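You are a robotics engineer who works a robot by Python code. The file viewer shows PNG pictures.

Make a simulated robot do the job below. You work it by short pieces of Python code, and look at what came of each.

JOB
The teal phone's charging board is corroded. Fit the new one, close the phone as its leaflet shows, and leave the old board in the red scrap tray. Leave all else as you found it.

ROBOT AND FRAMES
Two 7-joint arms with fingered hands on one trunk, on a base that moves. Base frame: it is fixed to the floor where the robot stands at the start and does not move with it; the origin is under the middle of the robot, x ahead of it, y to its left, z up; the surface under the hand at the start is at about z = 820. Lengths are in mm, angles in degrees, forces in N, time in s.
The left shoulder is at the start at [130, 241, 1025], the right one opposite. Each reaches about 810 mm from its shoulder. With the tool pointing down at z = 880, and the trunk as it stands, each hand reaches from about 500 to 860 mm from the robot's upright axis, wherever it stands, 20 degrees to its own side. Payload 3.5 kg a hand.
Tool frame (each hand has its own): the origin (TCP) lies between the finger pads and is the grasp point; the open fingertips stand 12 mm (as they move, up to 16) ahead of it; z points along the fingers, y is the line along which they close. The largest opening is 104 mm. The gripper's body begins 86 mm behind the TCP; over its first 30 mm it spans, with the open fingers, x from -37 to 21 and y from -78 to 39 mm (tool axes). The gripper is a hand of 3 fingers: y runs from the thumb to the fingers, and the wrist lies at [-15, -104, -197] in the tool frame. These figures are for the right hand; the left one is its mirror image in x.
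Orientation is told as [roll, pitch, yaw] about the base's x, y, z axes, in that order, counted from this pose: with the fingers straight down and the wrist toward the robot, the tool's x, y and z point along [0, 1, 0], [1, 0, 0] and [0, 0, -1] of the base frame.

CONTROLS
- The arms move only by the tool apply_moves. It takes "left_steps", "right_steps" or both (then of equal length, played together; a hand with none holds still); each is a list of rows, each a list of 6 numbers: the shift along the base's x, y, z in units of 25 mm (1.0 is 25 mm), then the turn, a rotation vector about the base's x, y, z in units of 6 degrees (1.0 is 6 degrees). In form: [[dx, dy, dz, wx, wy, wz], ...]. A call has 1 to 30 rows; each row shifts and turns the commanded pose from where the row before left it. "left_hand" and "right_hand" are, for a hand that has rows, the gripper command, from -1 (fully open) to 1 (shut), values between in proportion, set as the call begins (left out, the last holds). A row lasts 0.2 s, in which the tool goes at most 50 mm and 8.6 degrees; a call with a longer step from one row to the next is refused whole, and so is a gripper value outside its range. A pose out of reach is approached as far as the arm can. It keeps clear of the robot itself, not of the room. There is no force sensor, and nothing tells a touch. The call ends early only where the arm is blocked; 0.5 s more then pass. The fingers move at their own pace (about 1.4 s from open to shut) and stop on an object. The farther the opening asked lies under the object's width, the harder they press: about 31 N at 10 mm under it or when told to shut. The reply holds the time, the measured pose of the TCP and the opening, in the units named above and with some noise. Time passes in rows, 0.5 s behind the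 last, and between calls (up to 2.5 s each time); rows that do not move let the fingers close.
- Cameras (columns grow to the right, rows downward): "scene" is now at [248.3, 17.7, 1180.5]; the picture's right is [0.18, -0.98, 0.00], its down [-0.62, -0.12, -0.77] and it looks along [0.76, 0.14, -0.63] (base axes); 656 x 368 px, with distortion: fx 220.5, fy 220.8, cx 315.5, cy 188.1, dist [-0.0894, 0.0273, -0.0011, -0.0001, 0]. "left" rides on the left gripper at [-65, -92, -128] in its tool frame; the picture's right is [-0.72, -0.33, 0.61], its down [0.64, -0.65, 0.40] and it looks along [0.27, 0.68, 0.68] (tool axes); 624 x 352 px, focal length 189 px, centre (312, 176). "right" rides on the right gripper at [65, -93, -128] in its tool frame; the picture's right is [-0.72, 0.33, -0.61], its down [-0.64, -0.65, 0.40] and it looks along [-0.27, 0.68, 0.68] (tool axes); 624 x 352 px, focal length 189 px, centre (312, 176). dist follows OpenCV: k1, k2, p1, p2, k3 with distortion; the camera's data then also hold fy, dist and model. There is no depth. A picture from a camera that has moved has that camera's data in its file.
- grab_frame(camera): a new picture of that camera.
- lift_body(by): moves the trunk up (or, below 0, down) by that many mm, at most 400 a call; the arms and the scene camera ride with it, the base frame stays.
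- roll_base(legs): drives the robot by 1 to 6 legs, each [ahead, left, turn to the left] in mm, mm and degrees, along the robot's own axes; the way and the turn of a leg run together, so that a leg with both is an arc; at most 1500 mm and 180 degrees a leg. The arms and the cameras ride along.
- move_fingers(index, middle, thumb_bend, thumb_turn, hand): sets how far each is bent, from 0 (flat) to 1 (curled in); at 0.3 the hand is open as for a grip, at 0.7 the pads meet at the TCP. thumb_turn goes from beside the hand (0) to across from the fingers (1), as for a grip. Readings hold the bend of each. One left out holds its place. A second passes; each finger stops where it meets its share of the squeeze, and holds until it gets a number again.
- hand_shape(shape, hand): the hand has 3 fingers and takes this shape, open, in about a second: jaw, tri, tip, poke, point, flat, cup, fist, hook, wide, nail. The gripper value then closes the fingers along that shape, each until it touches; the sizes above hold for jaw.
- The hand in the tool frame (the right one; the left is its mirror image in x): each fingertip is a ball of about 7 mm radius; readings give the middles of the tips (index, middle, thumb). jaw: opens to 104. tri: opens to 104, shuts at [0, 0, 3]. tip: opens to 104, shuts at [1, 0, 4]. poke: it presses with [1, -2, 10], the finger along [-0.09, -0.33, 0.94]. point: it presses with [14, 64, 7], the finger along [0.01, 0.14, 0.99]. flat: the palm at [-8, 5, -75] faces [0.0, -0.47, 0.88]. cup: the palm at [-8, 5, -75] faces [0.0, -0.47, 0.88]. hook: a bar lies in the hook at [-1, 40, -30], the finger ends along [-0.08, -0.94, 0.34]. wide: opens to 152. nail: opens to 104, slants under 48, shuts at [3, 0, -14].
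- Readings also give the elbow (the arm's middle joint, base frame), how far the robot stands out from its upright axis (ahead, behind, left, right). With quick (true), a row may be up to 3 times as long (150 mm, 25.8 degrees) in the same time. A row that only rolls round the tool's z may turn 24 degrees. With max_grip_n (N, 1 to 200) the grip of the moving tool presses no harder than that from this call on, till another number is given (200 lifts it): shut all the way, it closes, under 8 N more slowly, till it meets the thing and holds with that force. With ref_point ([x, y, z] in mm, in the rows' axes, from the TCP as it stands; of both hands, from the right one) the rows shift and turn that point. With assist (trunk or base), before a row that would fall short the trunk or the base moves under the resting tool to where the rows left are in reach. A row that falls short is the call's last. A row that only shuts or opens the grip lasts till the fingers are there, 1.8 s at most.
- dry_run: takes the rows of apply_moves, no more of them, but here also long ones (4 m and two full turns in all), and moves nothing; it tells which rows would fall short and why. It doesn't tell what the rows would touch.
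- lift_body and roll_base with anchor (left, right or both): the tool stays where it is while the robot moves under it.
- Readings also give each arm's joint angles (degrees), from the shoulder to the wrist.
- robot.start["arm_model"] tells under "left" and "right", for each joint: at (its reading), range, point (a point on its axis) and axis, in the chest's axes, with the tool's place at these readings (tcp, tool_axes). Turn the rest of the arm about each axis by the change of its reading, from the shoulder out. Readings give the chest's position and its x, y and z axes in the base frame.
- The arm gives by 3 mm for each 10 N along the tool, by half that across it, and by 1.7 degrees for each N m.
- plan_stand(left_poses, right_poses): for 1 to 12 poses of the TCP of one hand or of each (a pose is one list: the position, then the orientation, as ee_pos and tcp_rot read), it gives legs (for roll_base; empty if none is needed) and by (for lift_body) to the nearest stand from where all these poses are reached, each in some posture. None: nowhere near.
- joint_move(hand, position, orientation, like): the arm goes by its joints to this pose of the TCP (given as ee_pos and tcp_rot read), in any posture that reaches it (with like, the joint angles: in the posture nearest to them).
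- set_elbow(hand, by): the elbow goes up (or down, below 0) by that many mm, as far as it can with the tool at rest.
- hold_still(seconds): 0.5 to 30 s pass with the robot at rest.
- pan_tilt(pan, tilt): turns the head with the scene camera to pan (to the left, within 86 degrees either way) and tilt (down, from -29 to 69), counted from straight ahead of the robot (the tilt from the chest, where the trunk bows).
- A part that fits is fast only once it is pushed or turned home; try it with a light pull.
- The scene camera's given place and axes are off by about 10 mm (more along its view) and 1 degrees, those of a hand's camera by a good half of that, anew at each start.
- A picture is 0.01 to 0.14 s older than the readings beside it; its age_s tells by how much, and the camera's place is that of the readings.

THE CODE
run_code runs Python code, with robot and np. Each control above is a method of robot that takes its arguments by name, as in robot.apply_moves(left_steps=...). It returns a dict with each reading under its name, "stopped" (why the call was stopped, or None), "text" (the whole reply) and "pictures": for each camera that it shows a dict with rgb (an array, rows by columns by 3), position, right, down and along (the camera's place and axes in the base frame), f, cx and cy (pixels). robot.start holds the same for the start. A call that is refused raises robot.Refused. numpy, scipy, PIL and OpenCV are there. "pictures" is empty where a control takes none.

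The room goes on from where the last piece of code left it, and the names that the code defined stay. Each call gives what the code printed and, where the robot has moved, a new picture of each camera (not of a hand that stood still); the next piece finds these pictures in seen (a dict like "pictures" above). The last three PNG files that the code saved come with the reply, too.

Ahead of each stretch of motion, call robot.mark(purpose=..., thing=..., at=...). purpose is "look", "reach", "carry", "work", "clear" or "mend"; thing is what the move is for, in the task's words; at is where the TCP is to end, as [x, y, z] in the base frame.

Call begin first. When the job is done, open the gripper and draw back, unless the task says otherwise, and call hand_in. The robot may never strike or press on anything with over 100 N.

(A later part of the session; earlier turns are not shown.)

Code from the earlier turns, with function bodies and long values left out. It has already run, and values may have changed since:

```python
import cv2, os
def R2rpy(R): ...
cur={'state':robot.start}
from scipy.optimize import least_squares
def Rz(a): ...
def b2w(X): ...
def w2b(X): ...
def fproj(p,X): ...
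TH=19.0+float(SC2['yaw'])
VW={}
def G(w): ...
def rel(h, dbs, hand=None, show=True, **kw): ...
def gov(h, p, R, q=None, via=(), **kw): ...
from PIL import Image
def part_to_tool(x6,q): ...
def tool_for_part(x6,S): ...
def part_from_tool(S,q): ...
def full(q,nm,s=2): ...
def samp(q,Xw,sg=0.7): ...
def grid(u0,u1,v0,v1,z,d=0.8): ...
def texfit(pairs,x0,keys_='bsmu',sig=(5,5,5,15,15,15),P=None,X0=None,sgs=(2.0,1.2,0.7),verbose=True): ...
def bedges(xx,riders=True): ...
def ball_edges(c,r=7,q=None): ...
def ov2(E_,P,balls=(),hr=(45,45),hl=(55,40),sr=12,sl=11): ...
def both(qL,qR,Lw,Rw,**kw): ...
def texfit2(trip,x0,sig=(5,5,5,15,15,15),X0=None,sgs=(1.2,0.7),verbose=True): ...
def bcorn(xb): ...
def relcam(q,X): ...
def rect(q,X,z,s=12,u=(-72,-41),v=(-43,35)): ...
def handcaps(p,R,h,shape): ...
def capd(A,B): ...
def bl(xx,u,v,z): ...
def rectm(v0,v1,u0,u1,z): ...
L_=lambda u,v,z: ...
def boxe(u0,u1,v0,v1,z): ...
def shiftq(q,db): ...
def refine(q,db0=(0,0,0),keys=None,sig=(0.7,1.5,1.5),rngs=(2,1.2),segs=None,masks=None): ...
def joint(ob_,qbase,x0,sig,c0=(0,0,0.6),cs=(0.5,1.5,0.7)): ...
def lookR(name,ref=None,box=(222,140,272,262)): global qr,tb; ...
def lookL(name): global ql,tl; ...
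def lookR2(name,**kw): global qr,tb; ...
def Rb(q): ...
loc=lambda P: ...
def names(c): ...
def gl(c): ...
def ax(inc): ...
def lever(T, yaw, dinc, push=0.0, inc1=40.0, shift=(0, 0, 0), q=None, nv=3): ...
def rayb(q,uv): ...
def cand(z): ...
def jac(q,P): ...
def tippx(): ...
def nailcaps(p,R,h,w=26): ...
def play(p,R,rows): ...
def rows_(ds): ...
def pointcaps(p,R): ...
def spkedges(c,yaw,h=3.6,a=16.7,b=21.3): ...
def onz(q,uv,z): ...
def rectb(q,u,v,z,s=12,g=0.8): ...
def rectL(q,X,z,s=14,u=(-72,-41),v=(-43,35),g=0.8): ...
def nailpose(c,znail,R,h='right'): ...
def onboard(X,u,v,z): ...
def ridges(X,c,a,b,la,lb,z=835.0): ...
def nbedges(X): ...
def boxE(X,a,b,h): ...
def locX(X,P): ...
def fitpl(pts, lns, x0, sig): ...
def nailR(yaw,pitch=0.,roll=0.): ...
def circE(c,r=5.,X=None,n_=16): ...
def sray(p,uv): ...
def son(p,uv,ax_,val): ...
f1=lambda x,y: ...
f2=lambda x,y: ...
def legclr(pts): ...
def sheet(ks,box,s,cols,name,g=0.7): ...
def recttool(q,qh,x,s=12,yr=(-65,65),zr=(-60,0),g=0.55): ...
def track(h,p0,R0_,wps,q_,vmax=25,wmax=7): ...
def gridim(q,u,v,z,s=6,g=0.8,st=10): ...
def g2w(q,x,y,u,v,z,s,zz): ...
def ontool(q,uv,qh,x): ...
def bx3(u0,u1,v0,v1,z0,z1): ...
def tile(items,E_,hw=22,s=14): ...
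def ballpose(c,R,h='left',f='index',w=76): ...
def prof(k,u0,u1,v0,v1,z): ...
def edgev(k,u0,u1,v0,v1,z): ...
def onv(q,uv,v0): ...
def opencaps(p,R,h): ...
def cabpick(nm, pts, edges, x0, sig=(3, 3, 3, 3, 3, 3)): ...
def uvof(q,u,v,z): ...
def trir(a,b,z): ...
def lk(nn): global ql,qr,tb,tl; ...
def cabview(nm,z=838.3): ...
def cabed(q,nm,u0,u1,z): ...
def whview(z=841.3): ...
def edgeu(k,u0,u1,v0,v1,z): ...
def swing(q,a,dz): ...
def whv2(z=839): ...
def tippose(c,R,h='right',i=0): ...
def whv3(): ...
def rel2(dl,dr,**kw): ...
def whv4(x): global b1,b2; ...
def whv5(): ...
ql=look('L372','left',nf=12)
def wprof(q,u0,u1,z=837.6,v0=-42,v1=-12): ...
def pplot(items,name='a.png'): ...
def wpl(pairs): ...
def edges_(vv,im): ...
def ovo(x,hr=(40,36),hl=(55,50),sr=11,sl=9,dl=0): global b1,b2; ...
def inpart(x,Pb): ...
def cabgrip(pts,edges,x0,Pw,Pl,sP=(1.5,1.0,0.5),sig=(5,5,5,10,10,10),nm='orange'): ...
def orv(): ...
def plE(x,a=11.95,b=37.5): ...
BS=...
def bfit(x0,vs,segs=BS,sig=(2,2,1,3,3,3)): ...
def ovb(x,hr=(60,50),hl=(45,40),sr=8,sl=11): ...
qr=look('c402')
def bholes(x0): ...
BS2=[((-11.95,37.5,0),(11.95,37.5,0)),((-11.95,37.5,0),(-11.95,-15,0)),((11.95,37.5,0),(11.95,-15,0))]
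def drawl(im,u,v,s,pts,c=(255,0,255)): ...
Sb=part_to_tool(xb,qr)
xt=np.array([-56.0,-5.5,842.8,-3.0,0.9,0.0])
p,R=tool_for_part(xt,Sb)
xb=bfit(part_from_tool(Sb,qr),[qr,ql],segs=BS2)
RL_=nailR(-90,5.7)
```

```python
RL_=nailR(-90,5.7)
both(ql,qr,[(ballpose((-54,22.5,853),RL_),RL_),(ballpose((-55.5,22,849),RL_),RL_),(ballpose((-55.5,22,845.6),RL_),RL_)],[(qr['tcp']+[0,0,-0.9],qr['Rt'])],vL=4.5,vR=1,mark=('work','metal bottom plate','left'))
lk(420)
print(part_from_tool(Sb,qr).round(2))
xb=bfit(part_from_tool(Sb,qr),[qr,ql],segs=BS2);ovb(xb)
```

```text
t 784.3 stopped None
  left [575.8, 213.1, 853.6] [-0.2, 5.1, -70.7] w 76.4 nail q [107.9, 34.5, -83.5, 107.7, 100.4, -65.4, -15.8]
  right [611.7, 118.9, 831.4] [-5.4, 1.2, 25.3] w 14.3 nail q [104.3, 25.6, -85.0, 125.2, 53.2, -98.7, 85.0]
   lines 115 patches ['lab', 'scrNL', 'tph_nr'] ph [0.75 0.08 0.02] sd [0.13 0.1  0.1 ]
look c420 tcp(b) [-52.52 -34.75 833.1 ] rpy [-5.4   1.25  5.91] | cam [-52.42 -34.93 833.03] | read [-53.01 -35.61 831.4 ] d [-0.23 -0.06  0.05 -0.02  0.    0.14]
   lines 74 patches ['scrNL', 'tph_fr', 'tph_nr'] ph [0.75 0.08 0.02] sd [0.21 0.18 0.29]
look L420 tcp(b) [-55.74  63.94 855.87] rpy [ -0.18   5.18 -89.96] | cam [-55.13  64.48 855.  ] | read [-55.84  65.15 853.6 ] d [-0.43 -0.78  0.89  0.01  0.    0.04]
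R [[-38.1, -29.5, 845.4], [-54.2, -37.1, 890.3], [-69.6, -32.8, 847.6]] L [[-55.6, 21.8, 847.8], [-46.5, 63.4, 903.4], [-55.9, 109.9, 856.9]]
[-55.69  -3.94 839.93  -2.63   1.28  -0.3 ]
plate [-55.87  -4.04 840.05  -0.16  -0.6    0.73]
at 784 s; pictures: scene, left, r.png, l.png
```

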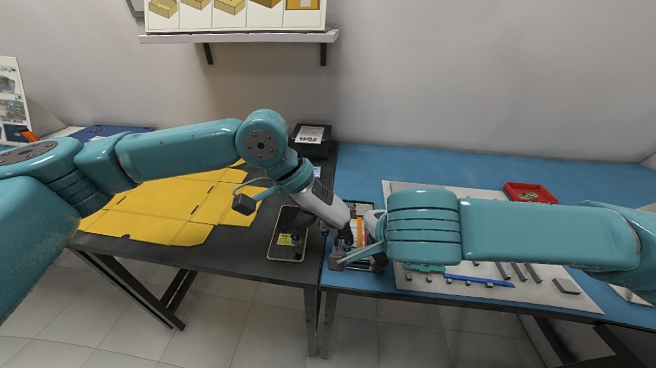

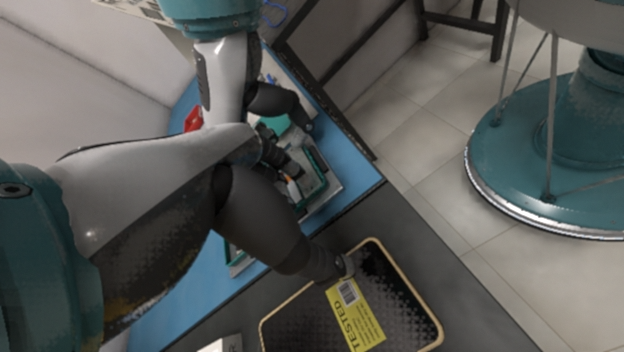

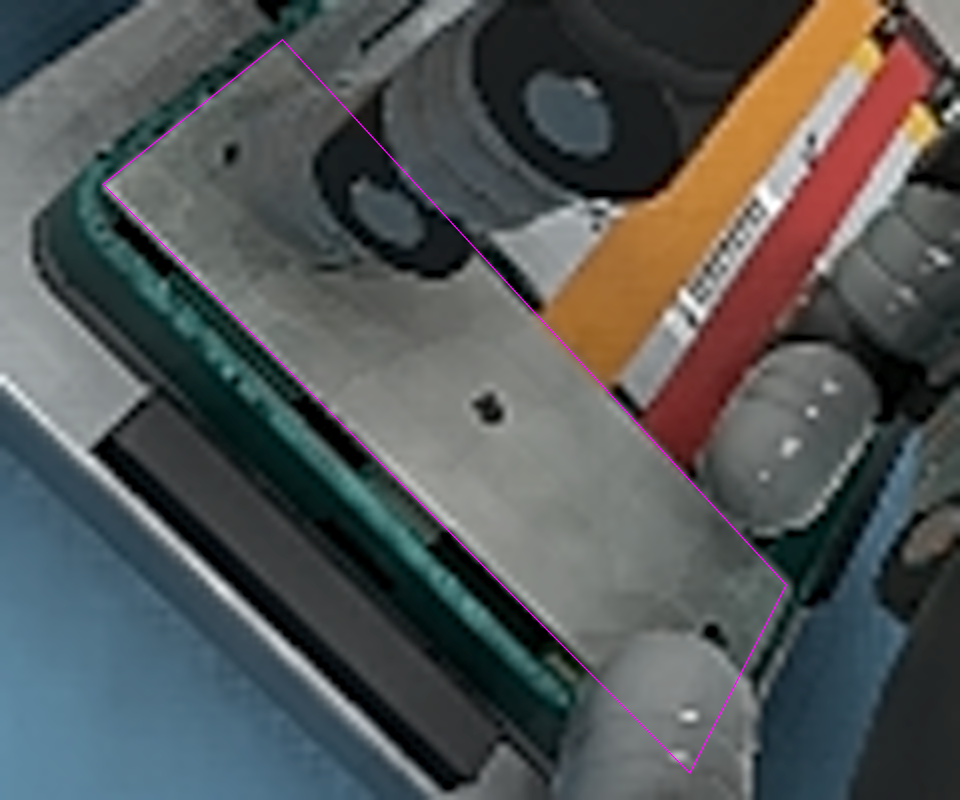

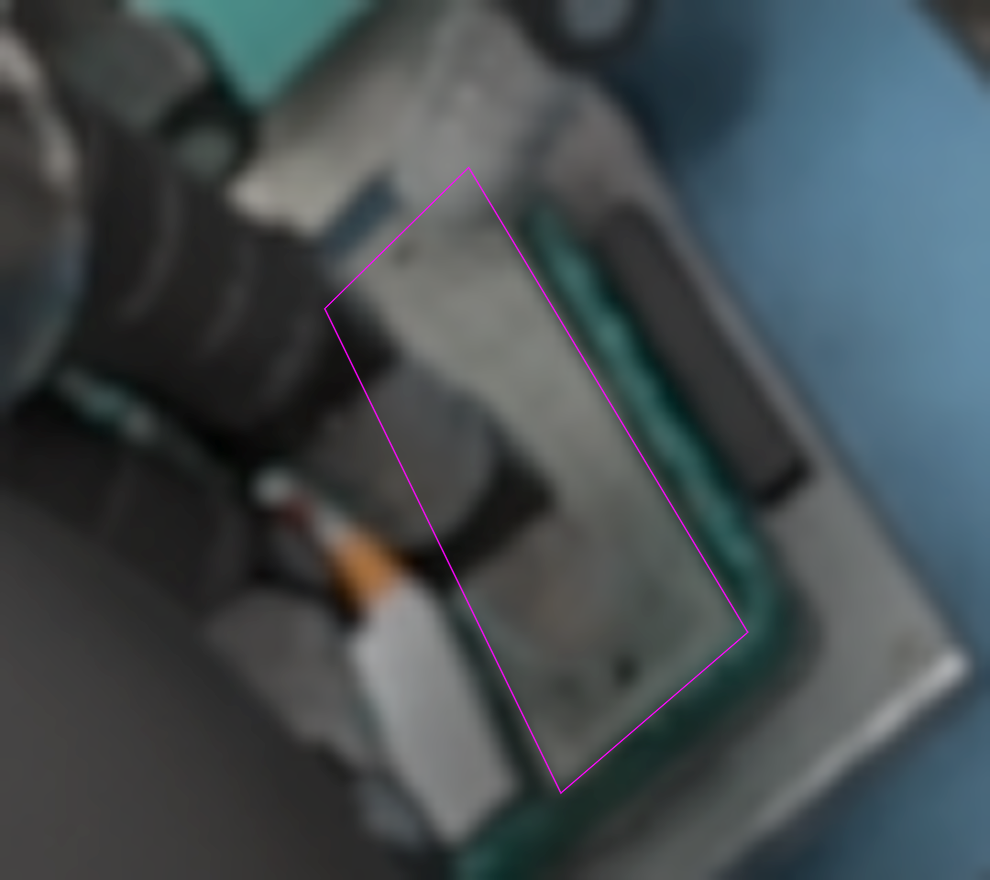

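```python
robot.mark(purpose='clear',thing='metal bottom plate',at=[float(x) for x in qr['tcp']+[0,0,10]])
rel2([(0,0,-0.7),(0,0,0),(0,0,0),(0,0,0)],[(0,0,0.3),(0,0,1.5),(0,0,4),(0,0,4)],right_hand=G(30))
lk(421)
xb=bfit([-55.9,-4.1,839.0,0,0,0],[qr,ql],segs=BS,sig=(2,2,0.5,1,1,2));ovb(xb)
```

```text
stop None
t 786.2 [-55.51  63.98 852.8 ] [-0.1, 5.1, -70.6] w 79.2 [[-0.1, 45.4, 3.3], [9.1, -3.7, -47.4], [-0.1, -45.9, 3.1]] [0.39, 0.93, 0.4, 0.99]
t 786.2 [-52.74 -34.86 841.3 ] [-5.3, 1.3, 25.2] w 30.7 [[1.5, 21.9, -14.2], [-8.2, -3.5, -48.1], [1.3, -23.7, -15.5]] [0.7, 0.93, 0.5, 1.0]
   lines 115 patches ['lab', 'scrNL', 'tph_nr'] ph [0.75 0.08 0.02] sd [0.14 0.12 0.11]
look c421 tcp(b) [-52.94 -35.32 842.61] rpy [-5.39  1.3   6.01] | cam [-53.06 -35.05 842.2 ] | read [-52.74 -34.86 841.3 ] d [ 0.22 -0.34  0.45  0.    0.03  0.07]
   lines 88 patches ['scrNL', 'scrNR', 'tph_fr', 'tph_nr'] ph [0.75 0.08 0.02] sd [0.21 0.15 0.28]
look L421 tcp(b) [-55.16  63.68 854.81] rpy [ -0.25   5.19 -89.89] | cam [-54.6   65.01 853.26] | read [-55.51  63.98 852.8 ] d [-0.09 -1.61  1.62  0.05  0.02  0.04]
R [[-31.1, -30.2, 856.1], [-54.9, -39.2, 891.3], [-76.4, -35.0, 858.5]] L [[-55.2, 18.8, 847.4], [-45.8, 63.1, 902.3], [-55.4, 109.7, 855.9]]
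plate [-56.75  -4.18 838.89  -0.32  -1.17  -1.71]
at 786 s; pictures: scene, right, r.png, l.png
```

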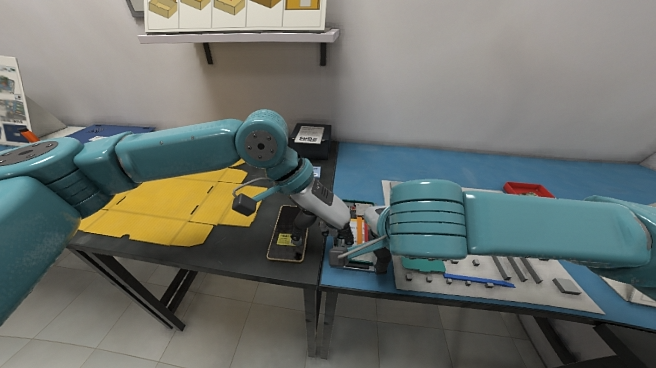

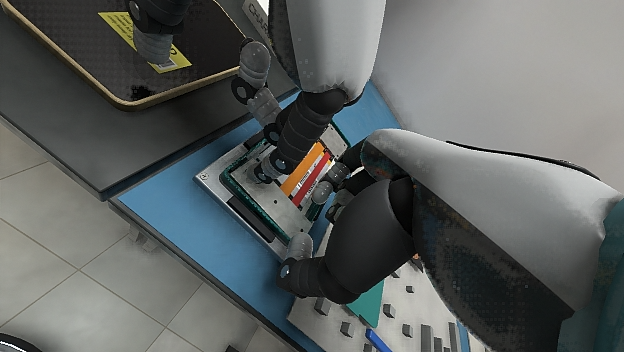

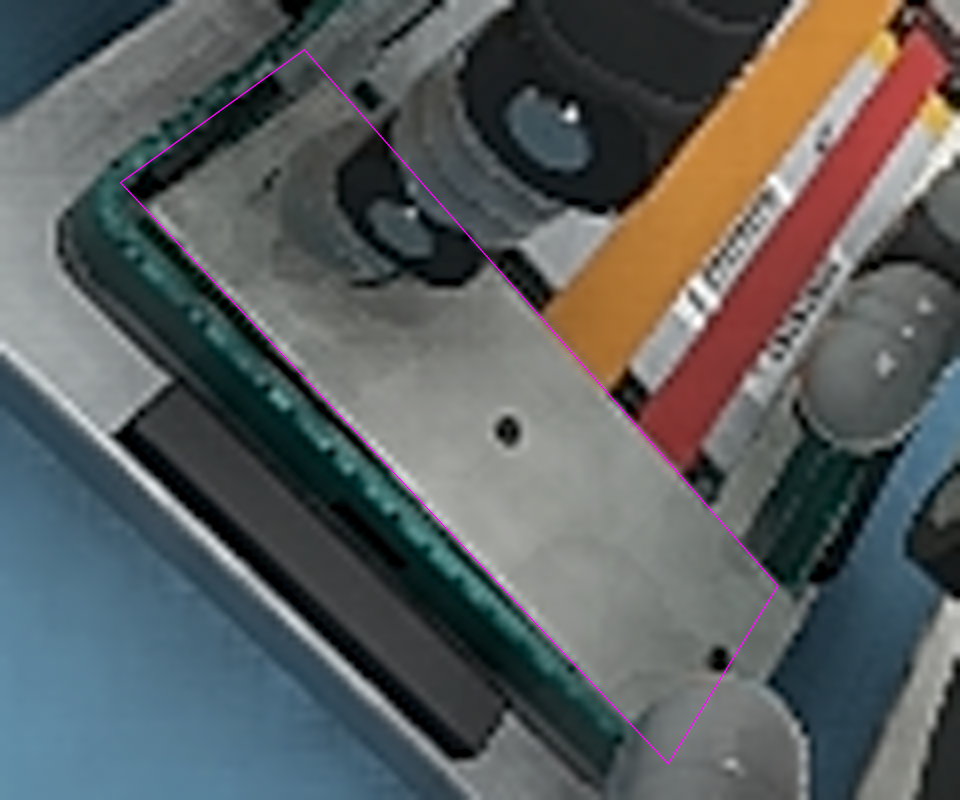

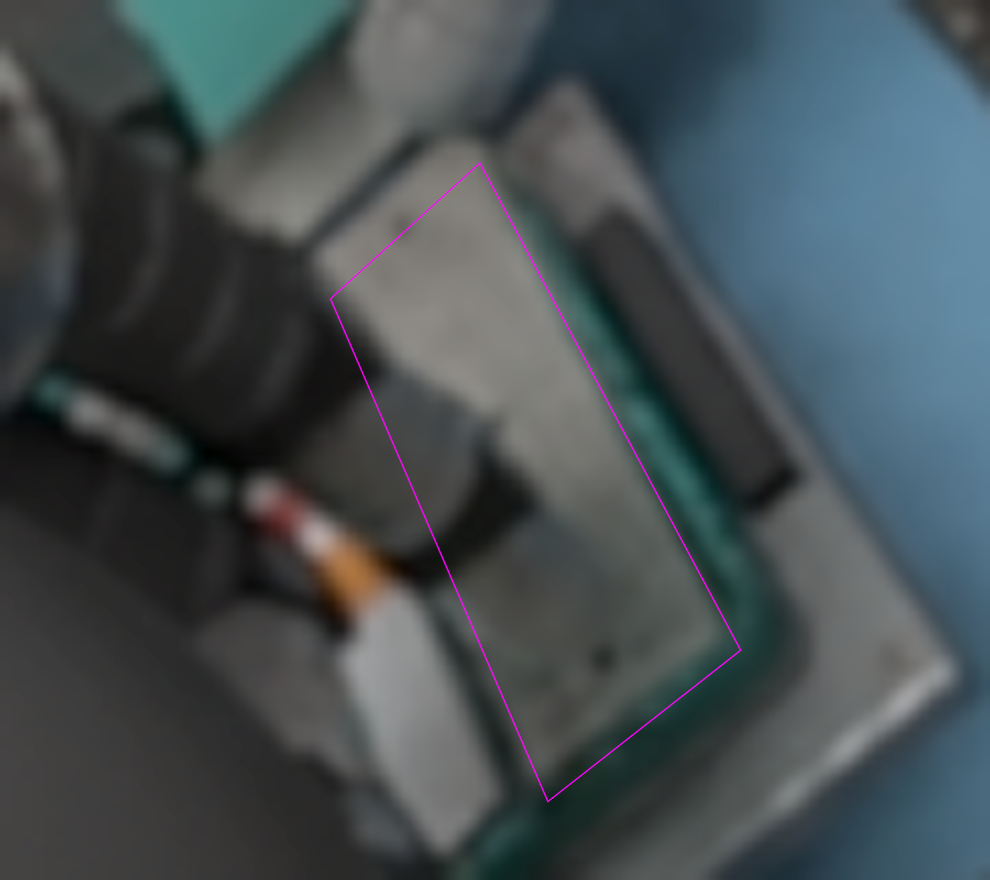

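```python
xb=bfit([-56.2,-7.2,840.5,-2.4,0,-0.5],[qr,ql],segs=BS,sig=(2,2,0.5,1,1,2));ovb(xb)
```

```text
plate [-57.61  -7.21 840.06  -3.07  -0.37  -3.34]
at 786 s; pictures: r.png, l.png
```

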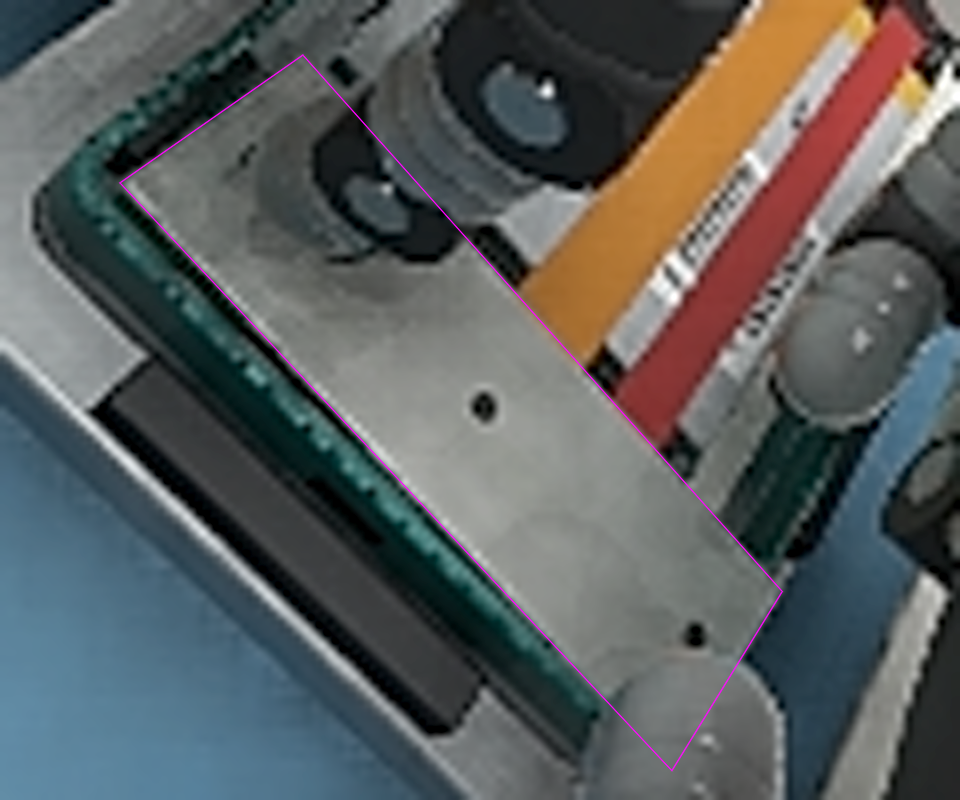

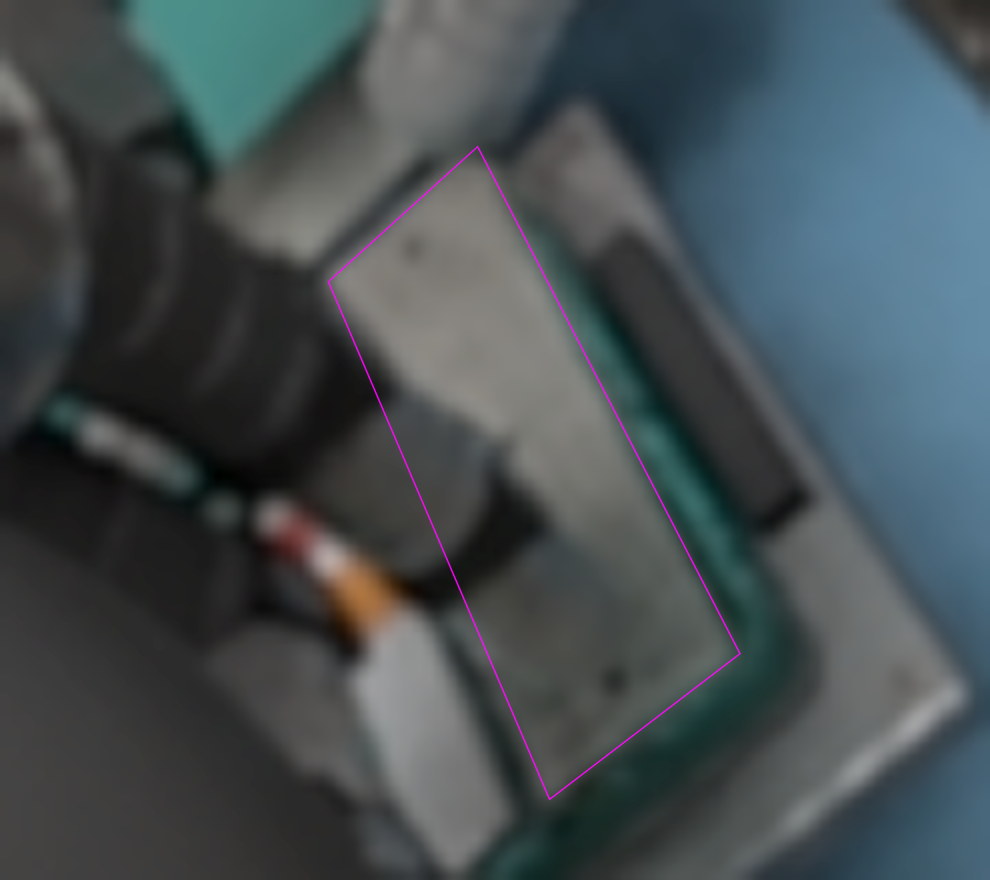

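```python
robot.mark(purpose='work',thing='metal bottom plate',at=[float(x) for x in ql['tcp']+Rz(TH)@np.array([0,4.6,0])])
rel('left',[(0,1.2,0),(0,1.2,0),(0,1.2,0),(0,1.0,0)])
lk(422)
xb=bfit([-56.8,-4.6,839.6,-1.5,0,-1.5],[qr,ql],segs=BS,sig=(2,2,0.8,1.5,1,2));ovb(xb)
```

```text
t 787.2 stop None [-54.92  67.8  852.4 ] [-0.2, 5.2, -70.6] w 74.8 [[0.0, 44.7, 2.7], [9.1, -3.7, -47.4], [-0.1, -45.9, 3.1]]
   lines 115 patches ['lab', 'scrNL', 'tph_nr'] ph [0.75 0.08 0.02] sd [0.14 0.11 0.11]
look c422 tcp(b) [-52.76 -35.53 842.65] rpy [-5.38  1.27  5.96] | cam [-52.97 -35.19 842.23] | read [-52.46 -34.96 841.4 ] d [ 0.33 -0.34  0.46  0.    0.02  0.05]
   lines 88 patches ['scrNL', 'scrNR', 'tph_fr', 'tph_nr'] ph [0.75 0.08 0.02] sd [0.21 0.15 0.29]
look L422 tcp(b) [-55.42  67.05 854.21] rpy [ -0.21   5.38 -89.92] | cam [-55.76  68.08 854.23] | read [-54.92  67.8  852.4 ] d [ 0.63 -1.04  0.04  0.01  0.03  0.1 ]
R [[-31.0, -30.4, 856.2], [-54.8, -39.4, 891.4], [-76.3, -35.2, 858.5]] L [[-55.4, 22.8, 847.3], [-46.2, 66.3, 901.7], [-55.6, 113.0, 855.4]]
plate [-57.43  -6.32 839.06  -2.83  -1.07  -3.56]
at 787 s; pictures: scene, left, r.png, l.png
```

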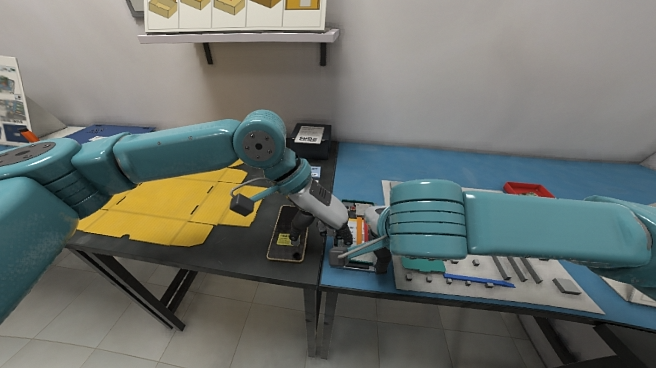

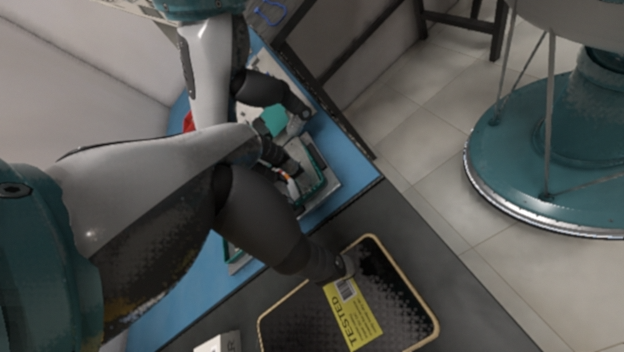

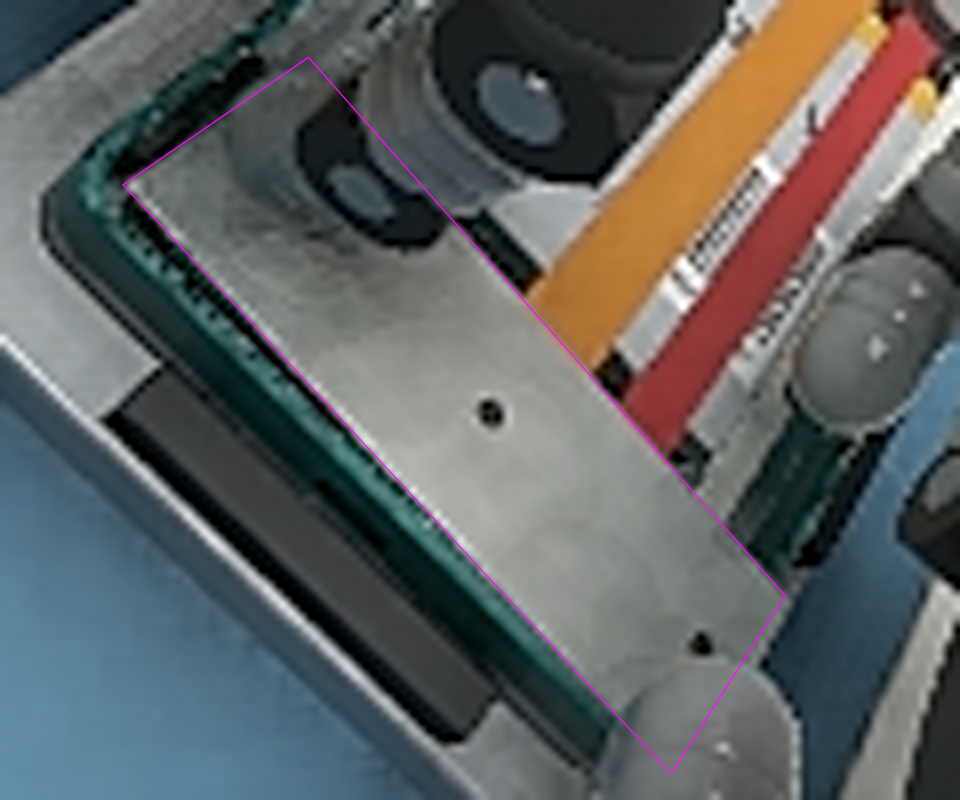

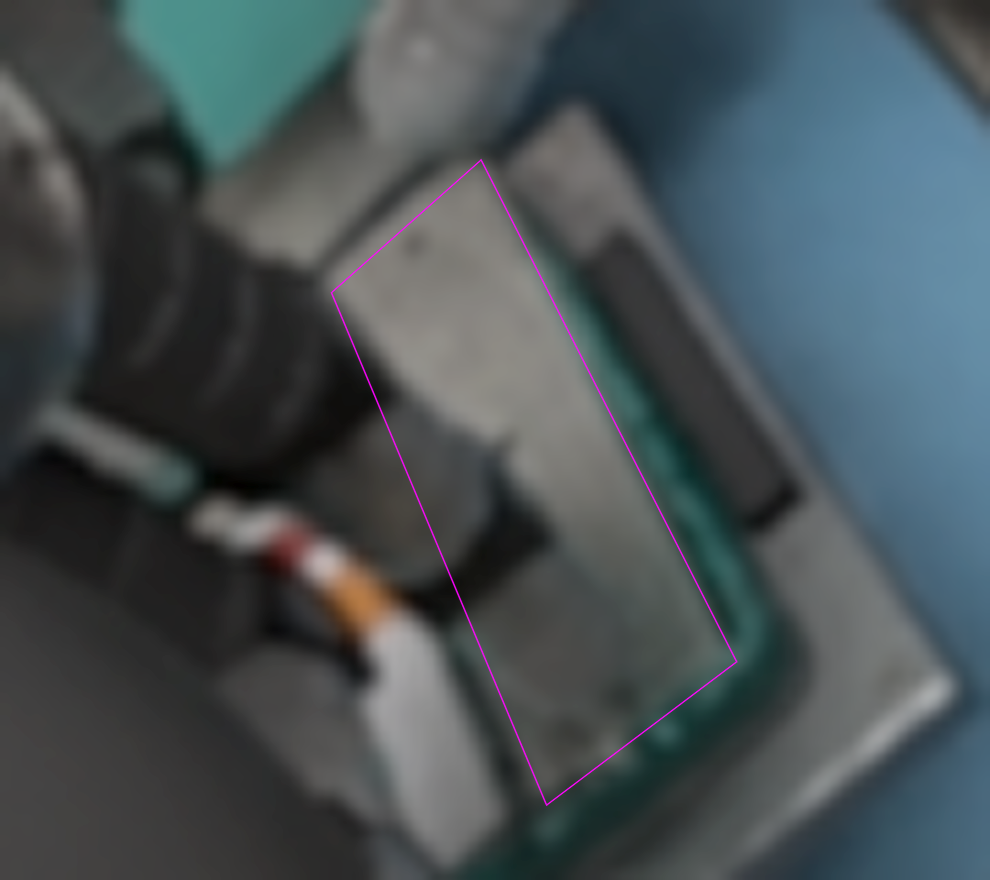

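```python
print(w2b(qr['position']),w2b(ql['position']))
U,V=(-85,-25),(-55,45)
for q,nm in ((qr,'r.png'),(ql,'l.png')):
    im=gridim(q,U,V,840.8,s=10,g=0.7,st=10)
    Image.fromarray(im).save(nm)
for x0 in ([-57.6,-7.2,840.1,-3,0,-3.3],[-57.6,-7.2,840.5,-3.5,2,-3.3]):
    x=bfit(x0,[qr,ql,VW['c421'],VW['L421']][:2],segs=BS,sig=(2,2,1.5,3,3,2))
print(BS)
```

```text
[-138.01   26.5   964.02] [-116.    144.09  986.93]
plate [-57.17  -6.19 838.57  -4.77  -1.61  -4.51]
plate [-57.51  -6.26 839.12  -4.58  -1.15  -4.48]
[((-11.95, 37.5, 0), (11.95, 37.5, 0)), ((-11.95, 37.5, 0), (-11.95, 8, 0)), ((11.95, 37.5, 0), (11.95, 8, 0)), ((11.95, -8, 0), (11.95, -22, 0)), ((-11.95, -17, 0), (-11.95, -23, 0))]
at 787 s; pictures: r.png, l.png
```

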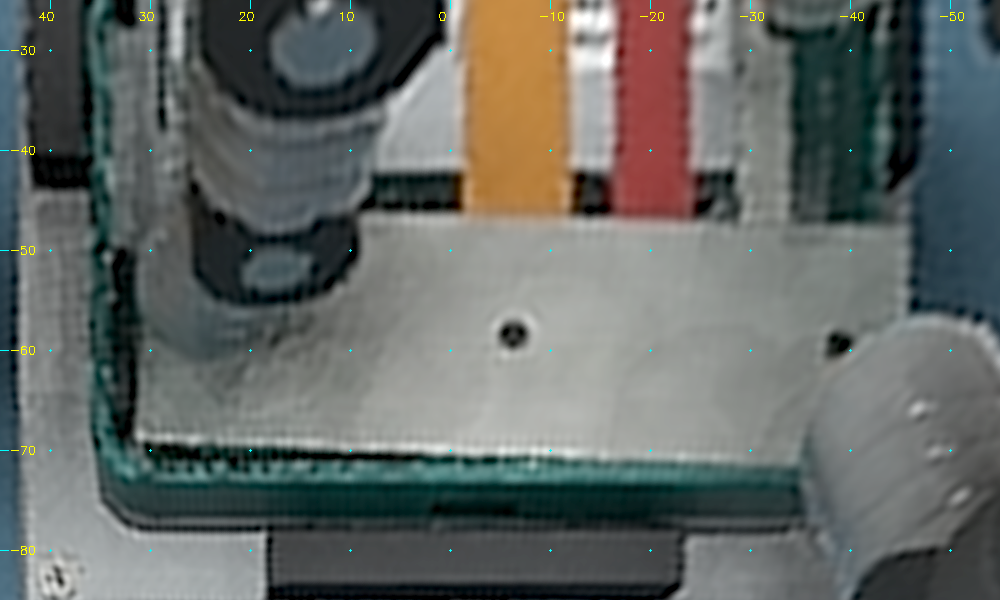

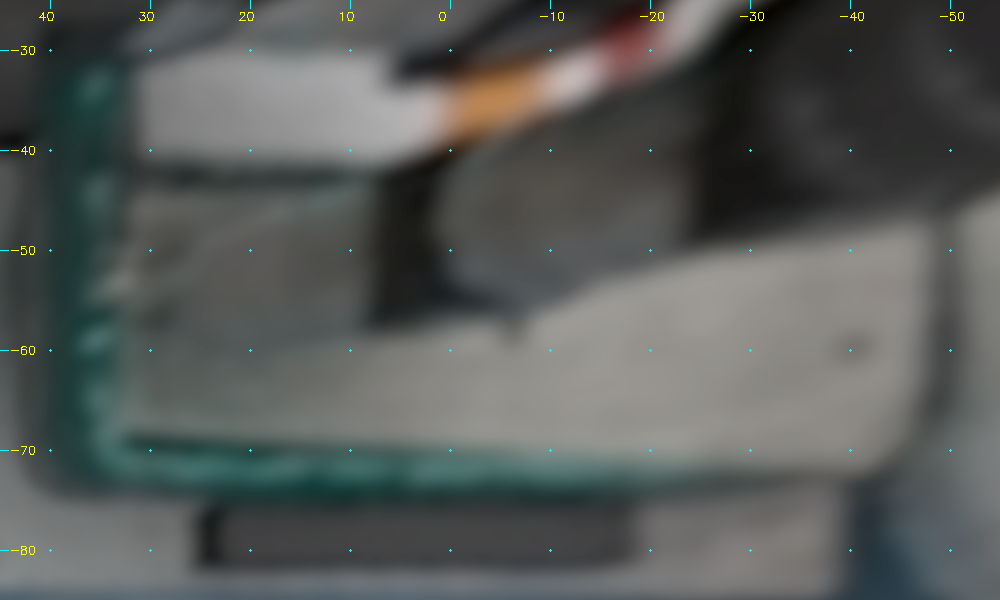

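```python
RR=nailR(6,9,-2)
pR=b2w(np.array([-66,-37,853.5]))-RR@np.array([3,7.3,-13.5])
pL=ql['tcp']+Rz(TH)@np.array([4,6,14.])
print(capd(nailcaps(pR,RR,'right',0),opencaps(pL,ql['Rt'],'left')),capd(nailcaps(pR-[0,0,6],RR,'right',0),opencaps(pL,ql['Rt'],'left')))
print(w2b(pR))
```

```text
(np.float64(14.8), 2, 2) (np.float64(13.7), 2, 1)
[-74.89 -41.42 841.42]
at 787 s; pictures: none, as the robot has not moved
```

```python
both(ql,qr,[(ql['tcp']+[0,0,6.],ql['Rt']),(pL,ql['Rt'])],[(pR+[0,0,2.],RR),(pR,RR)],vL=5,vR=9,wR=3,right_hand=G(0),mark=('mend','metal bottom plate','right'))
lk(423)
def showp(U=(-85,-25),V=(-55,45),z=840.8,s=10):
    for q,nm in ((qr,'r.png'),(ql,'l.png')):
        Image.fromarray(gridim(q,U,V,z,s=s,g=0.7,st=10)).save(nm)
showp()
xb=bfit([-58.3,-6.4,840.8,-3.3,1,-3.8],[qr,ql],segs=BS,sig=(2,2,1,2,3,2))
```

```text
t 788.8 stopped None
  left [577.1, 225.4, 866.0] [-0.2, 5.7, -70.6] w 78.4 nail q [109.8, 35.8, -83.4, 107.1, 102.8, -66.9, -17.2]
  right [593.1, 107.4, 839.4] [-2.0, 8.8, 25.5] w 0.0 nail q [103.6, 28.1, -80.0, 125.4, 62.9, -98.6, 83.4]
   lines 102 patches ['lab', 'lab2', 'scrNL', 'tph_nr', 'blue', 'red', 'dark', 'pcb', 'bLi', 'bmod', 'binp'] ph [0.62 0.24 0.01] sd [0.13 0.13 0.12]
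look c423 tcp(b) [-74.85 -40.22 840.64] rpy [-2.05  8.85  6.3 ] | cam [-74.95 -41.13 840.23] | read [-74.36 -40.34 839.4 ] d [-0.14  0.74  0.49  0.07  0.03 -0.01]
   lines 79 patches ['scrNL', 'scrNR', 'tph_fr', 'tph_nr'] ph [0.75 0.08 0.02] sd [0.22 0.16 0.29]
look L423 tcp(b) [-51.12  75.3  867.69] rpy [ -0.16   5.81 -89.84] | cam [-50.78  77.02 866.37] | read [-50.56  76.34 866.  ] d [ 0.13 -1.75  1.26 -0.03 -0.02  0.06]
R [[-69.8, -34.8, 852.9], [-70.2, -46.2, 889.0], [-83.7, -38.5, 857.0]] L [[-50.7, 30.3, 859.1], [-41.9, 74.2, 915.2], [-51.4, 121.3, 869.3]]
plate [-57.64  -6.5  840.13  -2.34   1.    -3.11]
at 789 s; pictures: scene, right, left, r.png, l.png
```

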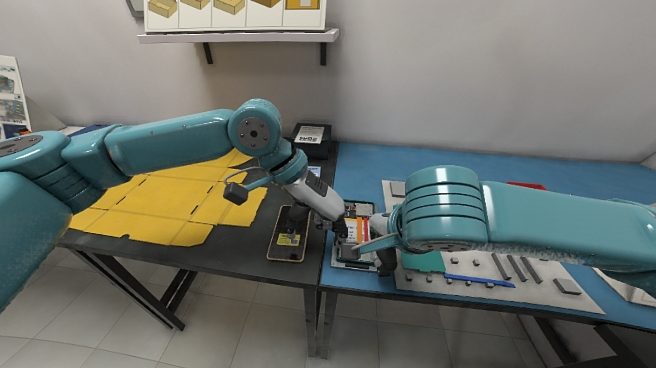

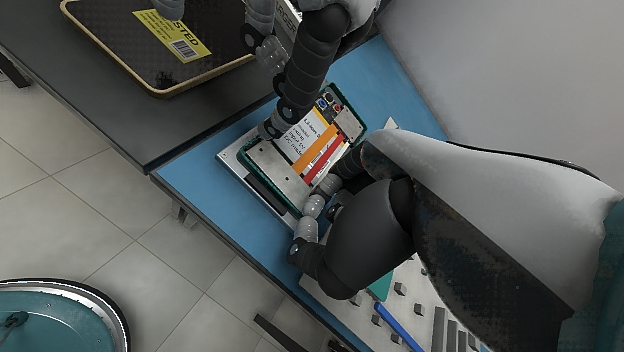

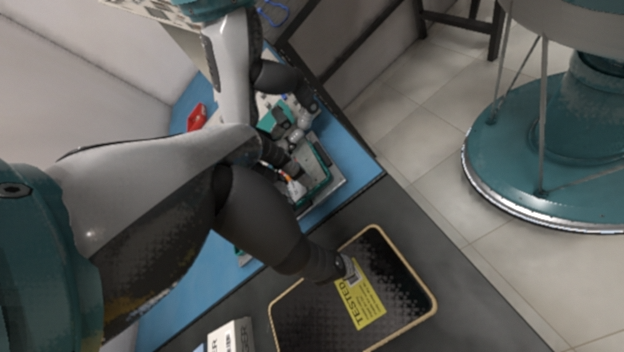

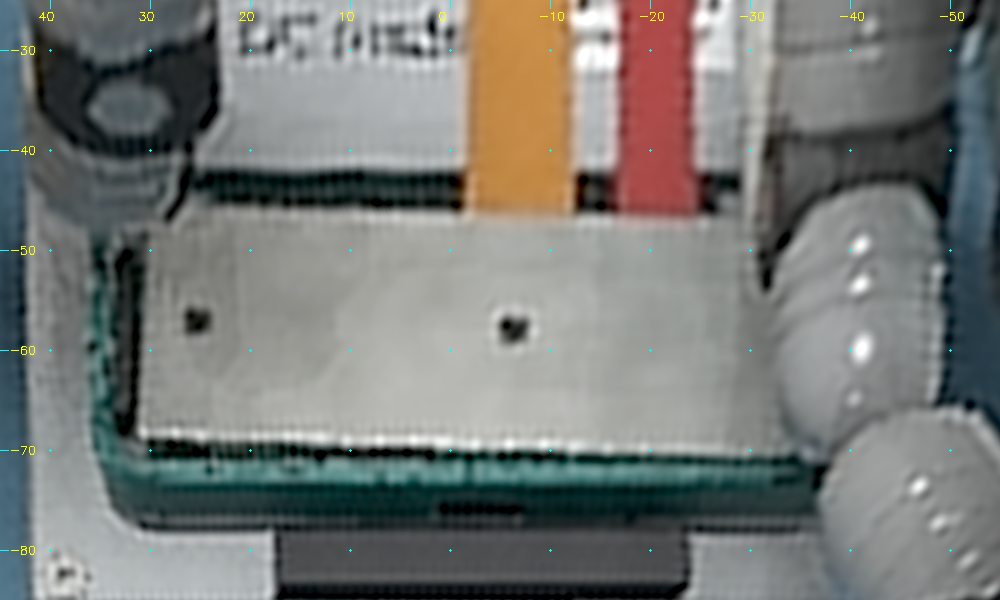

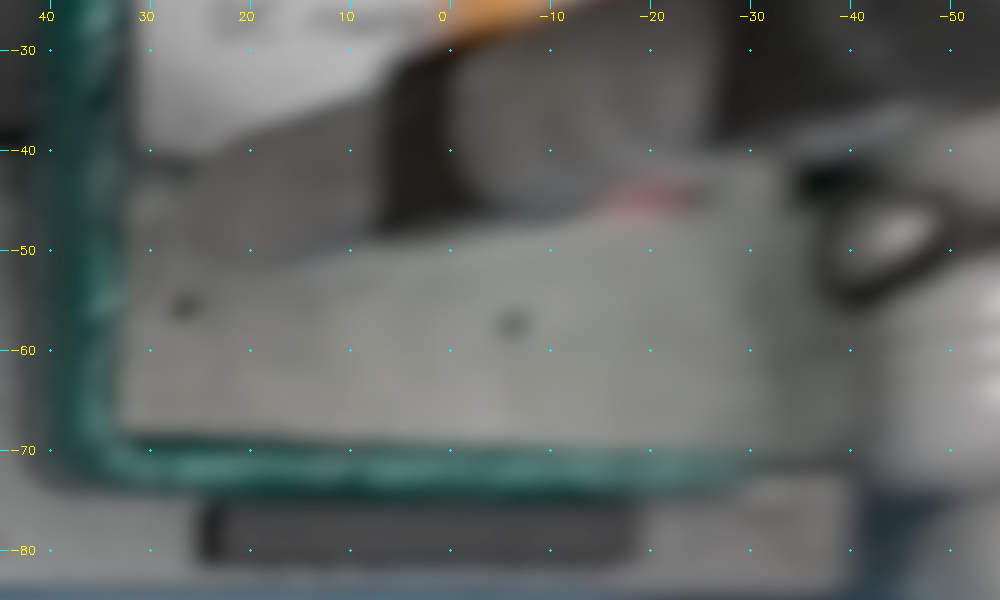

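```python
robot.mark(purpose='mend',thing='metal bottom plate',at=[float(x) for x in qr['tcp']+Rz(TH)@np.array([4.6,-2.6,-5.8])])
rel('right',[(2.3,-1.3,0),(2.3,-1.3,-1),(0,0,-2),(0,0,-1.8),(0,0,-1.0)])
lk(424);showp()
def holes(qs,guess):
    out=[]
    for g in guess:
        uv=[]
        for q in qs:
            p=fproj(q,b2w(np.array(g,float))[None])[0];im=np.asarray(q['rgb'],np.float32).mean(2)
            x0,y0=int(round(p[0])),int(round(p[1]));w=im[y0-4:y0+5,x0-4:x0+5];j,i=np.unravel_index(cv2.GaussianBlur(w,(3,3),0.7)[1:-1,1:-1].argmin(),(7,7));x0+=i-3;y0+=j-3
            w=im[y0-2:y0+3,x0-2:x0+3];bg=np.median(im[y0-3:y0+4,x0-3:x0+4]);d=np.clip(bg-w-0.12*(bg-w.min()),0,None);yy,xx=np.mgrid[-2:3,-2:3]
            uv.append(np.array([x0+(d*xx).sum()/d.sum(),y0+(d*yy).sum()/d.sum()]))
        s=least_squares(lambda P:np.concatenate([fproj(q,b2w(P)[None])[0]-u for q,u in zip(qs,uv)]),np.array(g,float));out.append(s.x);print('hole',s.x.round(2),'res',s.fun.round(2))
    return out
hs=holes([qr,ql],[(-55.3,25.3,839.5),(-57.4,-6.3,840.5)])
holes([VW['c423'],VW['L423']],[(-55.3,25.3,839.5),(-57.4,-6.3,840.5)]);
```

```text
t 790.2 stop None [-71.53 -44.08 834.9 ] [-2.0, 8.8, 25.5] w 0.0 [[2.8, 3.4, -14.1], [-7.6, -3.3, -54.8], [2.9, -8.1, -14.0]]
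   lines 109 patches ['lab', 'scrNL', 'tph_nr', 'blue', 'red', 'dark', 'pcb', 'bLi', 'bmod', 'binp'] ph [ 0.6   0.49 -0.  ] sd [0.13 0.13 0.12]
look c424 tcp(b) [-70.48 -43.73 835.67] rpy [-2.1   8.73  6.28] | cam [-70.74 -43.12 835.44] | read [-71.53 -44.08 834.9 ] d [ 0.44 -0.43  0.21 -0.01 -0.01 -0.02]
   lines 84 patches ['scrNL', 'scrNR', 'tph_fr', 'tph_nr'] ph [0.75 0.08 0.02] sd [0.22 0.16 0.28]
look L424 tcp(b) [-51.38  75.09 867.63] rpy [ -0.16   5.81 -89.86] | cam [-51.07  76.87 866.17] | read [-50.94  76.15 865.9 ] d [ 0.18 -1.8   1.4  -0.04 -0.02  0.08]
R [[-65.4, -39.8, 849.0], [-64.8, -48.7, 890.6], [-76.7, -41.0, 850.6]] L [[-51.0, 30.1, 859.0], [-42.1, 74.0, 915.1], [-51.6, 121.1, 869.2]]
hole [-53.02  26.43 835.06] res [-1.69  0.91 -2.73  0.48]
hole [-57.81  -6.07 842.38] res [ 0.13 -0.07  0.22 -0.03]
hole [-55.52  25.39 839.  ] res [ 0.39 -0.2   0.6  -0.09]
hole [-57.67  -6.37 840.55] res [ 0.1  -0.05  0.16 -0.02]
at 790 s; pictures: scene, right, r.png, l.png
```

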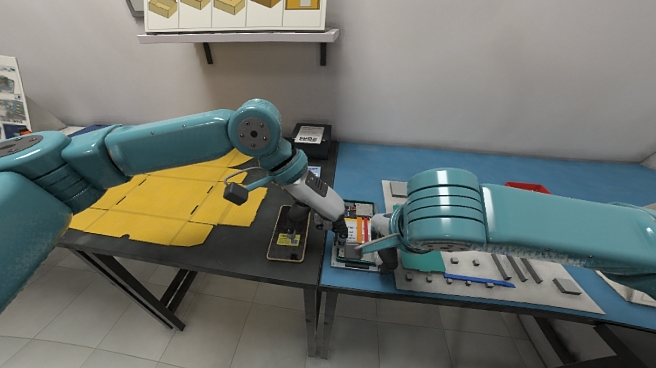

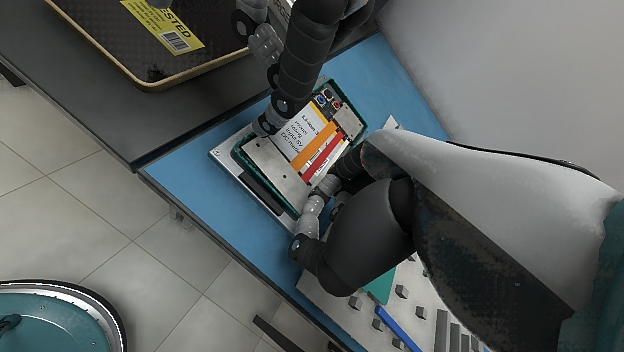

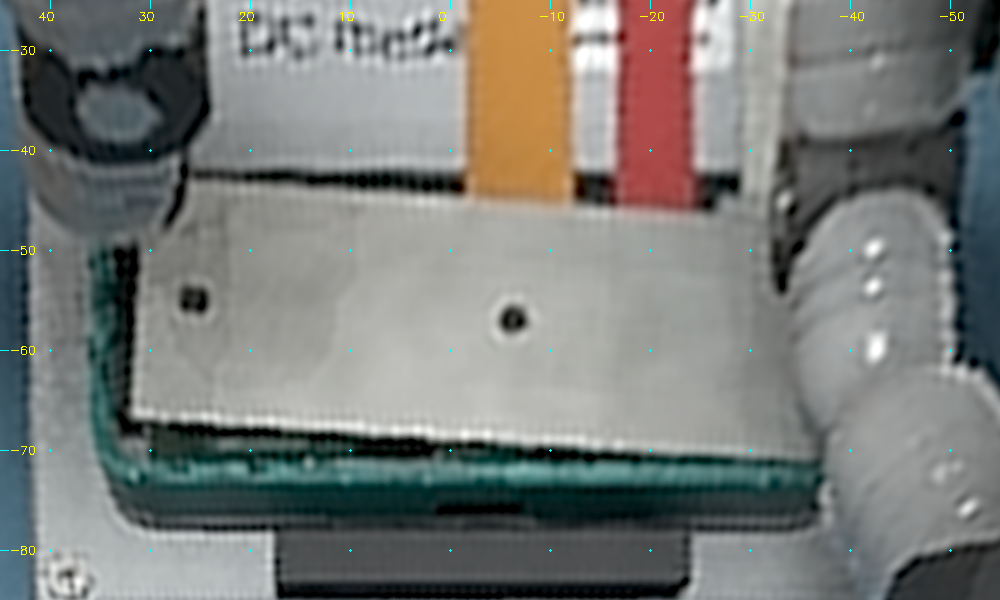

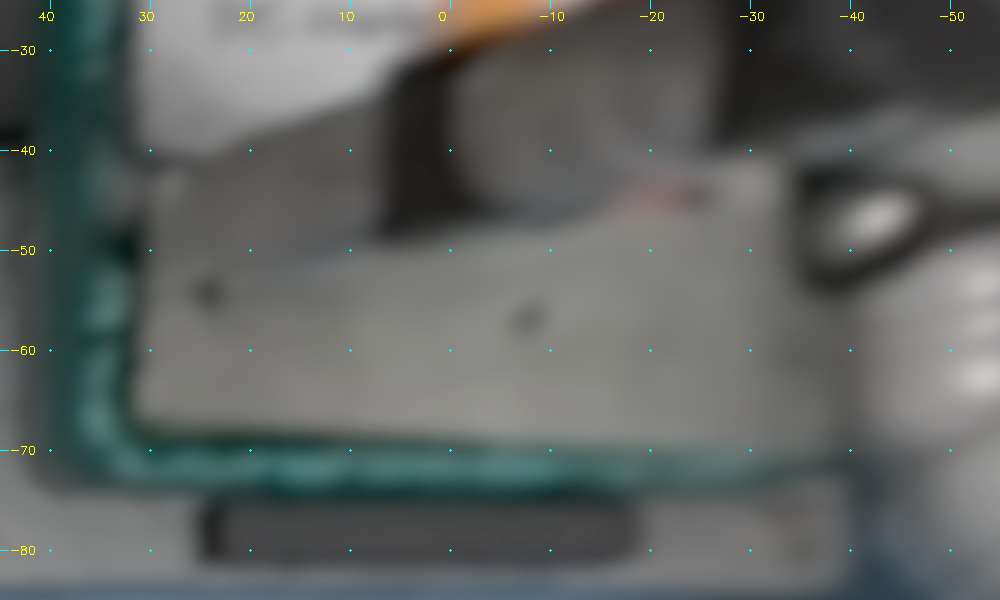

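```python
robot.mark(purpose='mend',thing='metal bottom plate',at=[float(x) for x in qr['tcp']+Rz(TH)@np.array([2.0,1.5,0])])
rel('right',[(0.3,0.7,0,0,0,0.3),(0.7,0.5,0,0,0,0.6),(1.0,0.3,0,0,0,0.8)])
lk(425);showp()
hs=holes([qr,ql],[(-55.7,26.5,841.5),(-57.1,-5,842)])
```

```text
t 791.2 stop None [-68.11 -41.57 834.8 ] [-2.1, 8.8, 26.9] w 0.0 [[2.8, 3.4, -14.1], [-7.6, -3.3, -54.8], [2.9, -8.1, -14.0]]
   lines 99 patches ['lab', 'scrNL', 'tph_nr', 'blue', 'red', 'dark', 'pcb', 'bLi', 'bmod', 'binp'] ph [0.65 0.41 0.02] sd [0.12 0.16 0.12]
look c425 tcp(b) [-68.33 -41.63 835.42] rpy [-2.13  8.84  7.61] | cam [-69.14 -41.92 836.02] | read [-68.11 -41.57 834.8 ] d [ 0.69  0.33 -0.53  0.02  0.04  0.12]
   lines 82 patches ['scrNL', 'scrNR', 'tph_fr', 'tph_nr'] ph [0.75 0.08 0.02] sd [0.22 0.15 0.3 ]
look L425 tcp(b) [-51.31  75.07 867.67] rpy [ -0.16   5.83 -89.87] | cam [-51.07  76.88 866.26] | read [-50.85  76.12 865.9 ] d [ 0.28 -1.83  1.37 -0.02 -0.01  0.07]
R [[-63.3, -37.6, 848.7], [-62.4, -46.4, 890.3], [-74.6, -39.0, 850.4]] L [[-50.9, 30.1, 859.1], [-42.1, 74.0, 915.2], [-51.5, 121.0, 869.2]]
hole [-54.52  25.39 839.03] res [ 0.39 -0.2   0.62 -0.11]
hole [-57.06  -6.28 840.46] res [ 0.12 -0.06  0.2  -0.03]
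at 791 s; pictures: scene, r.png, l.png
```

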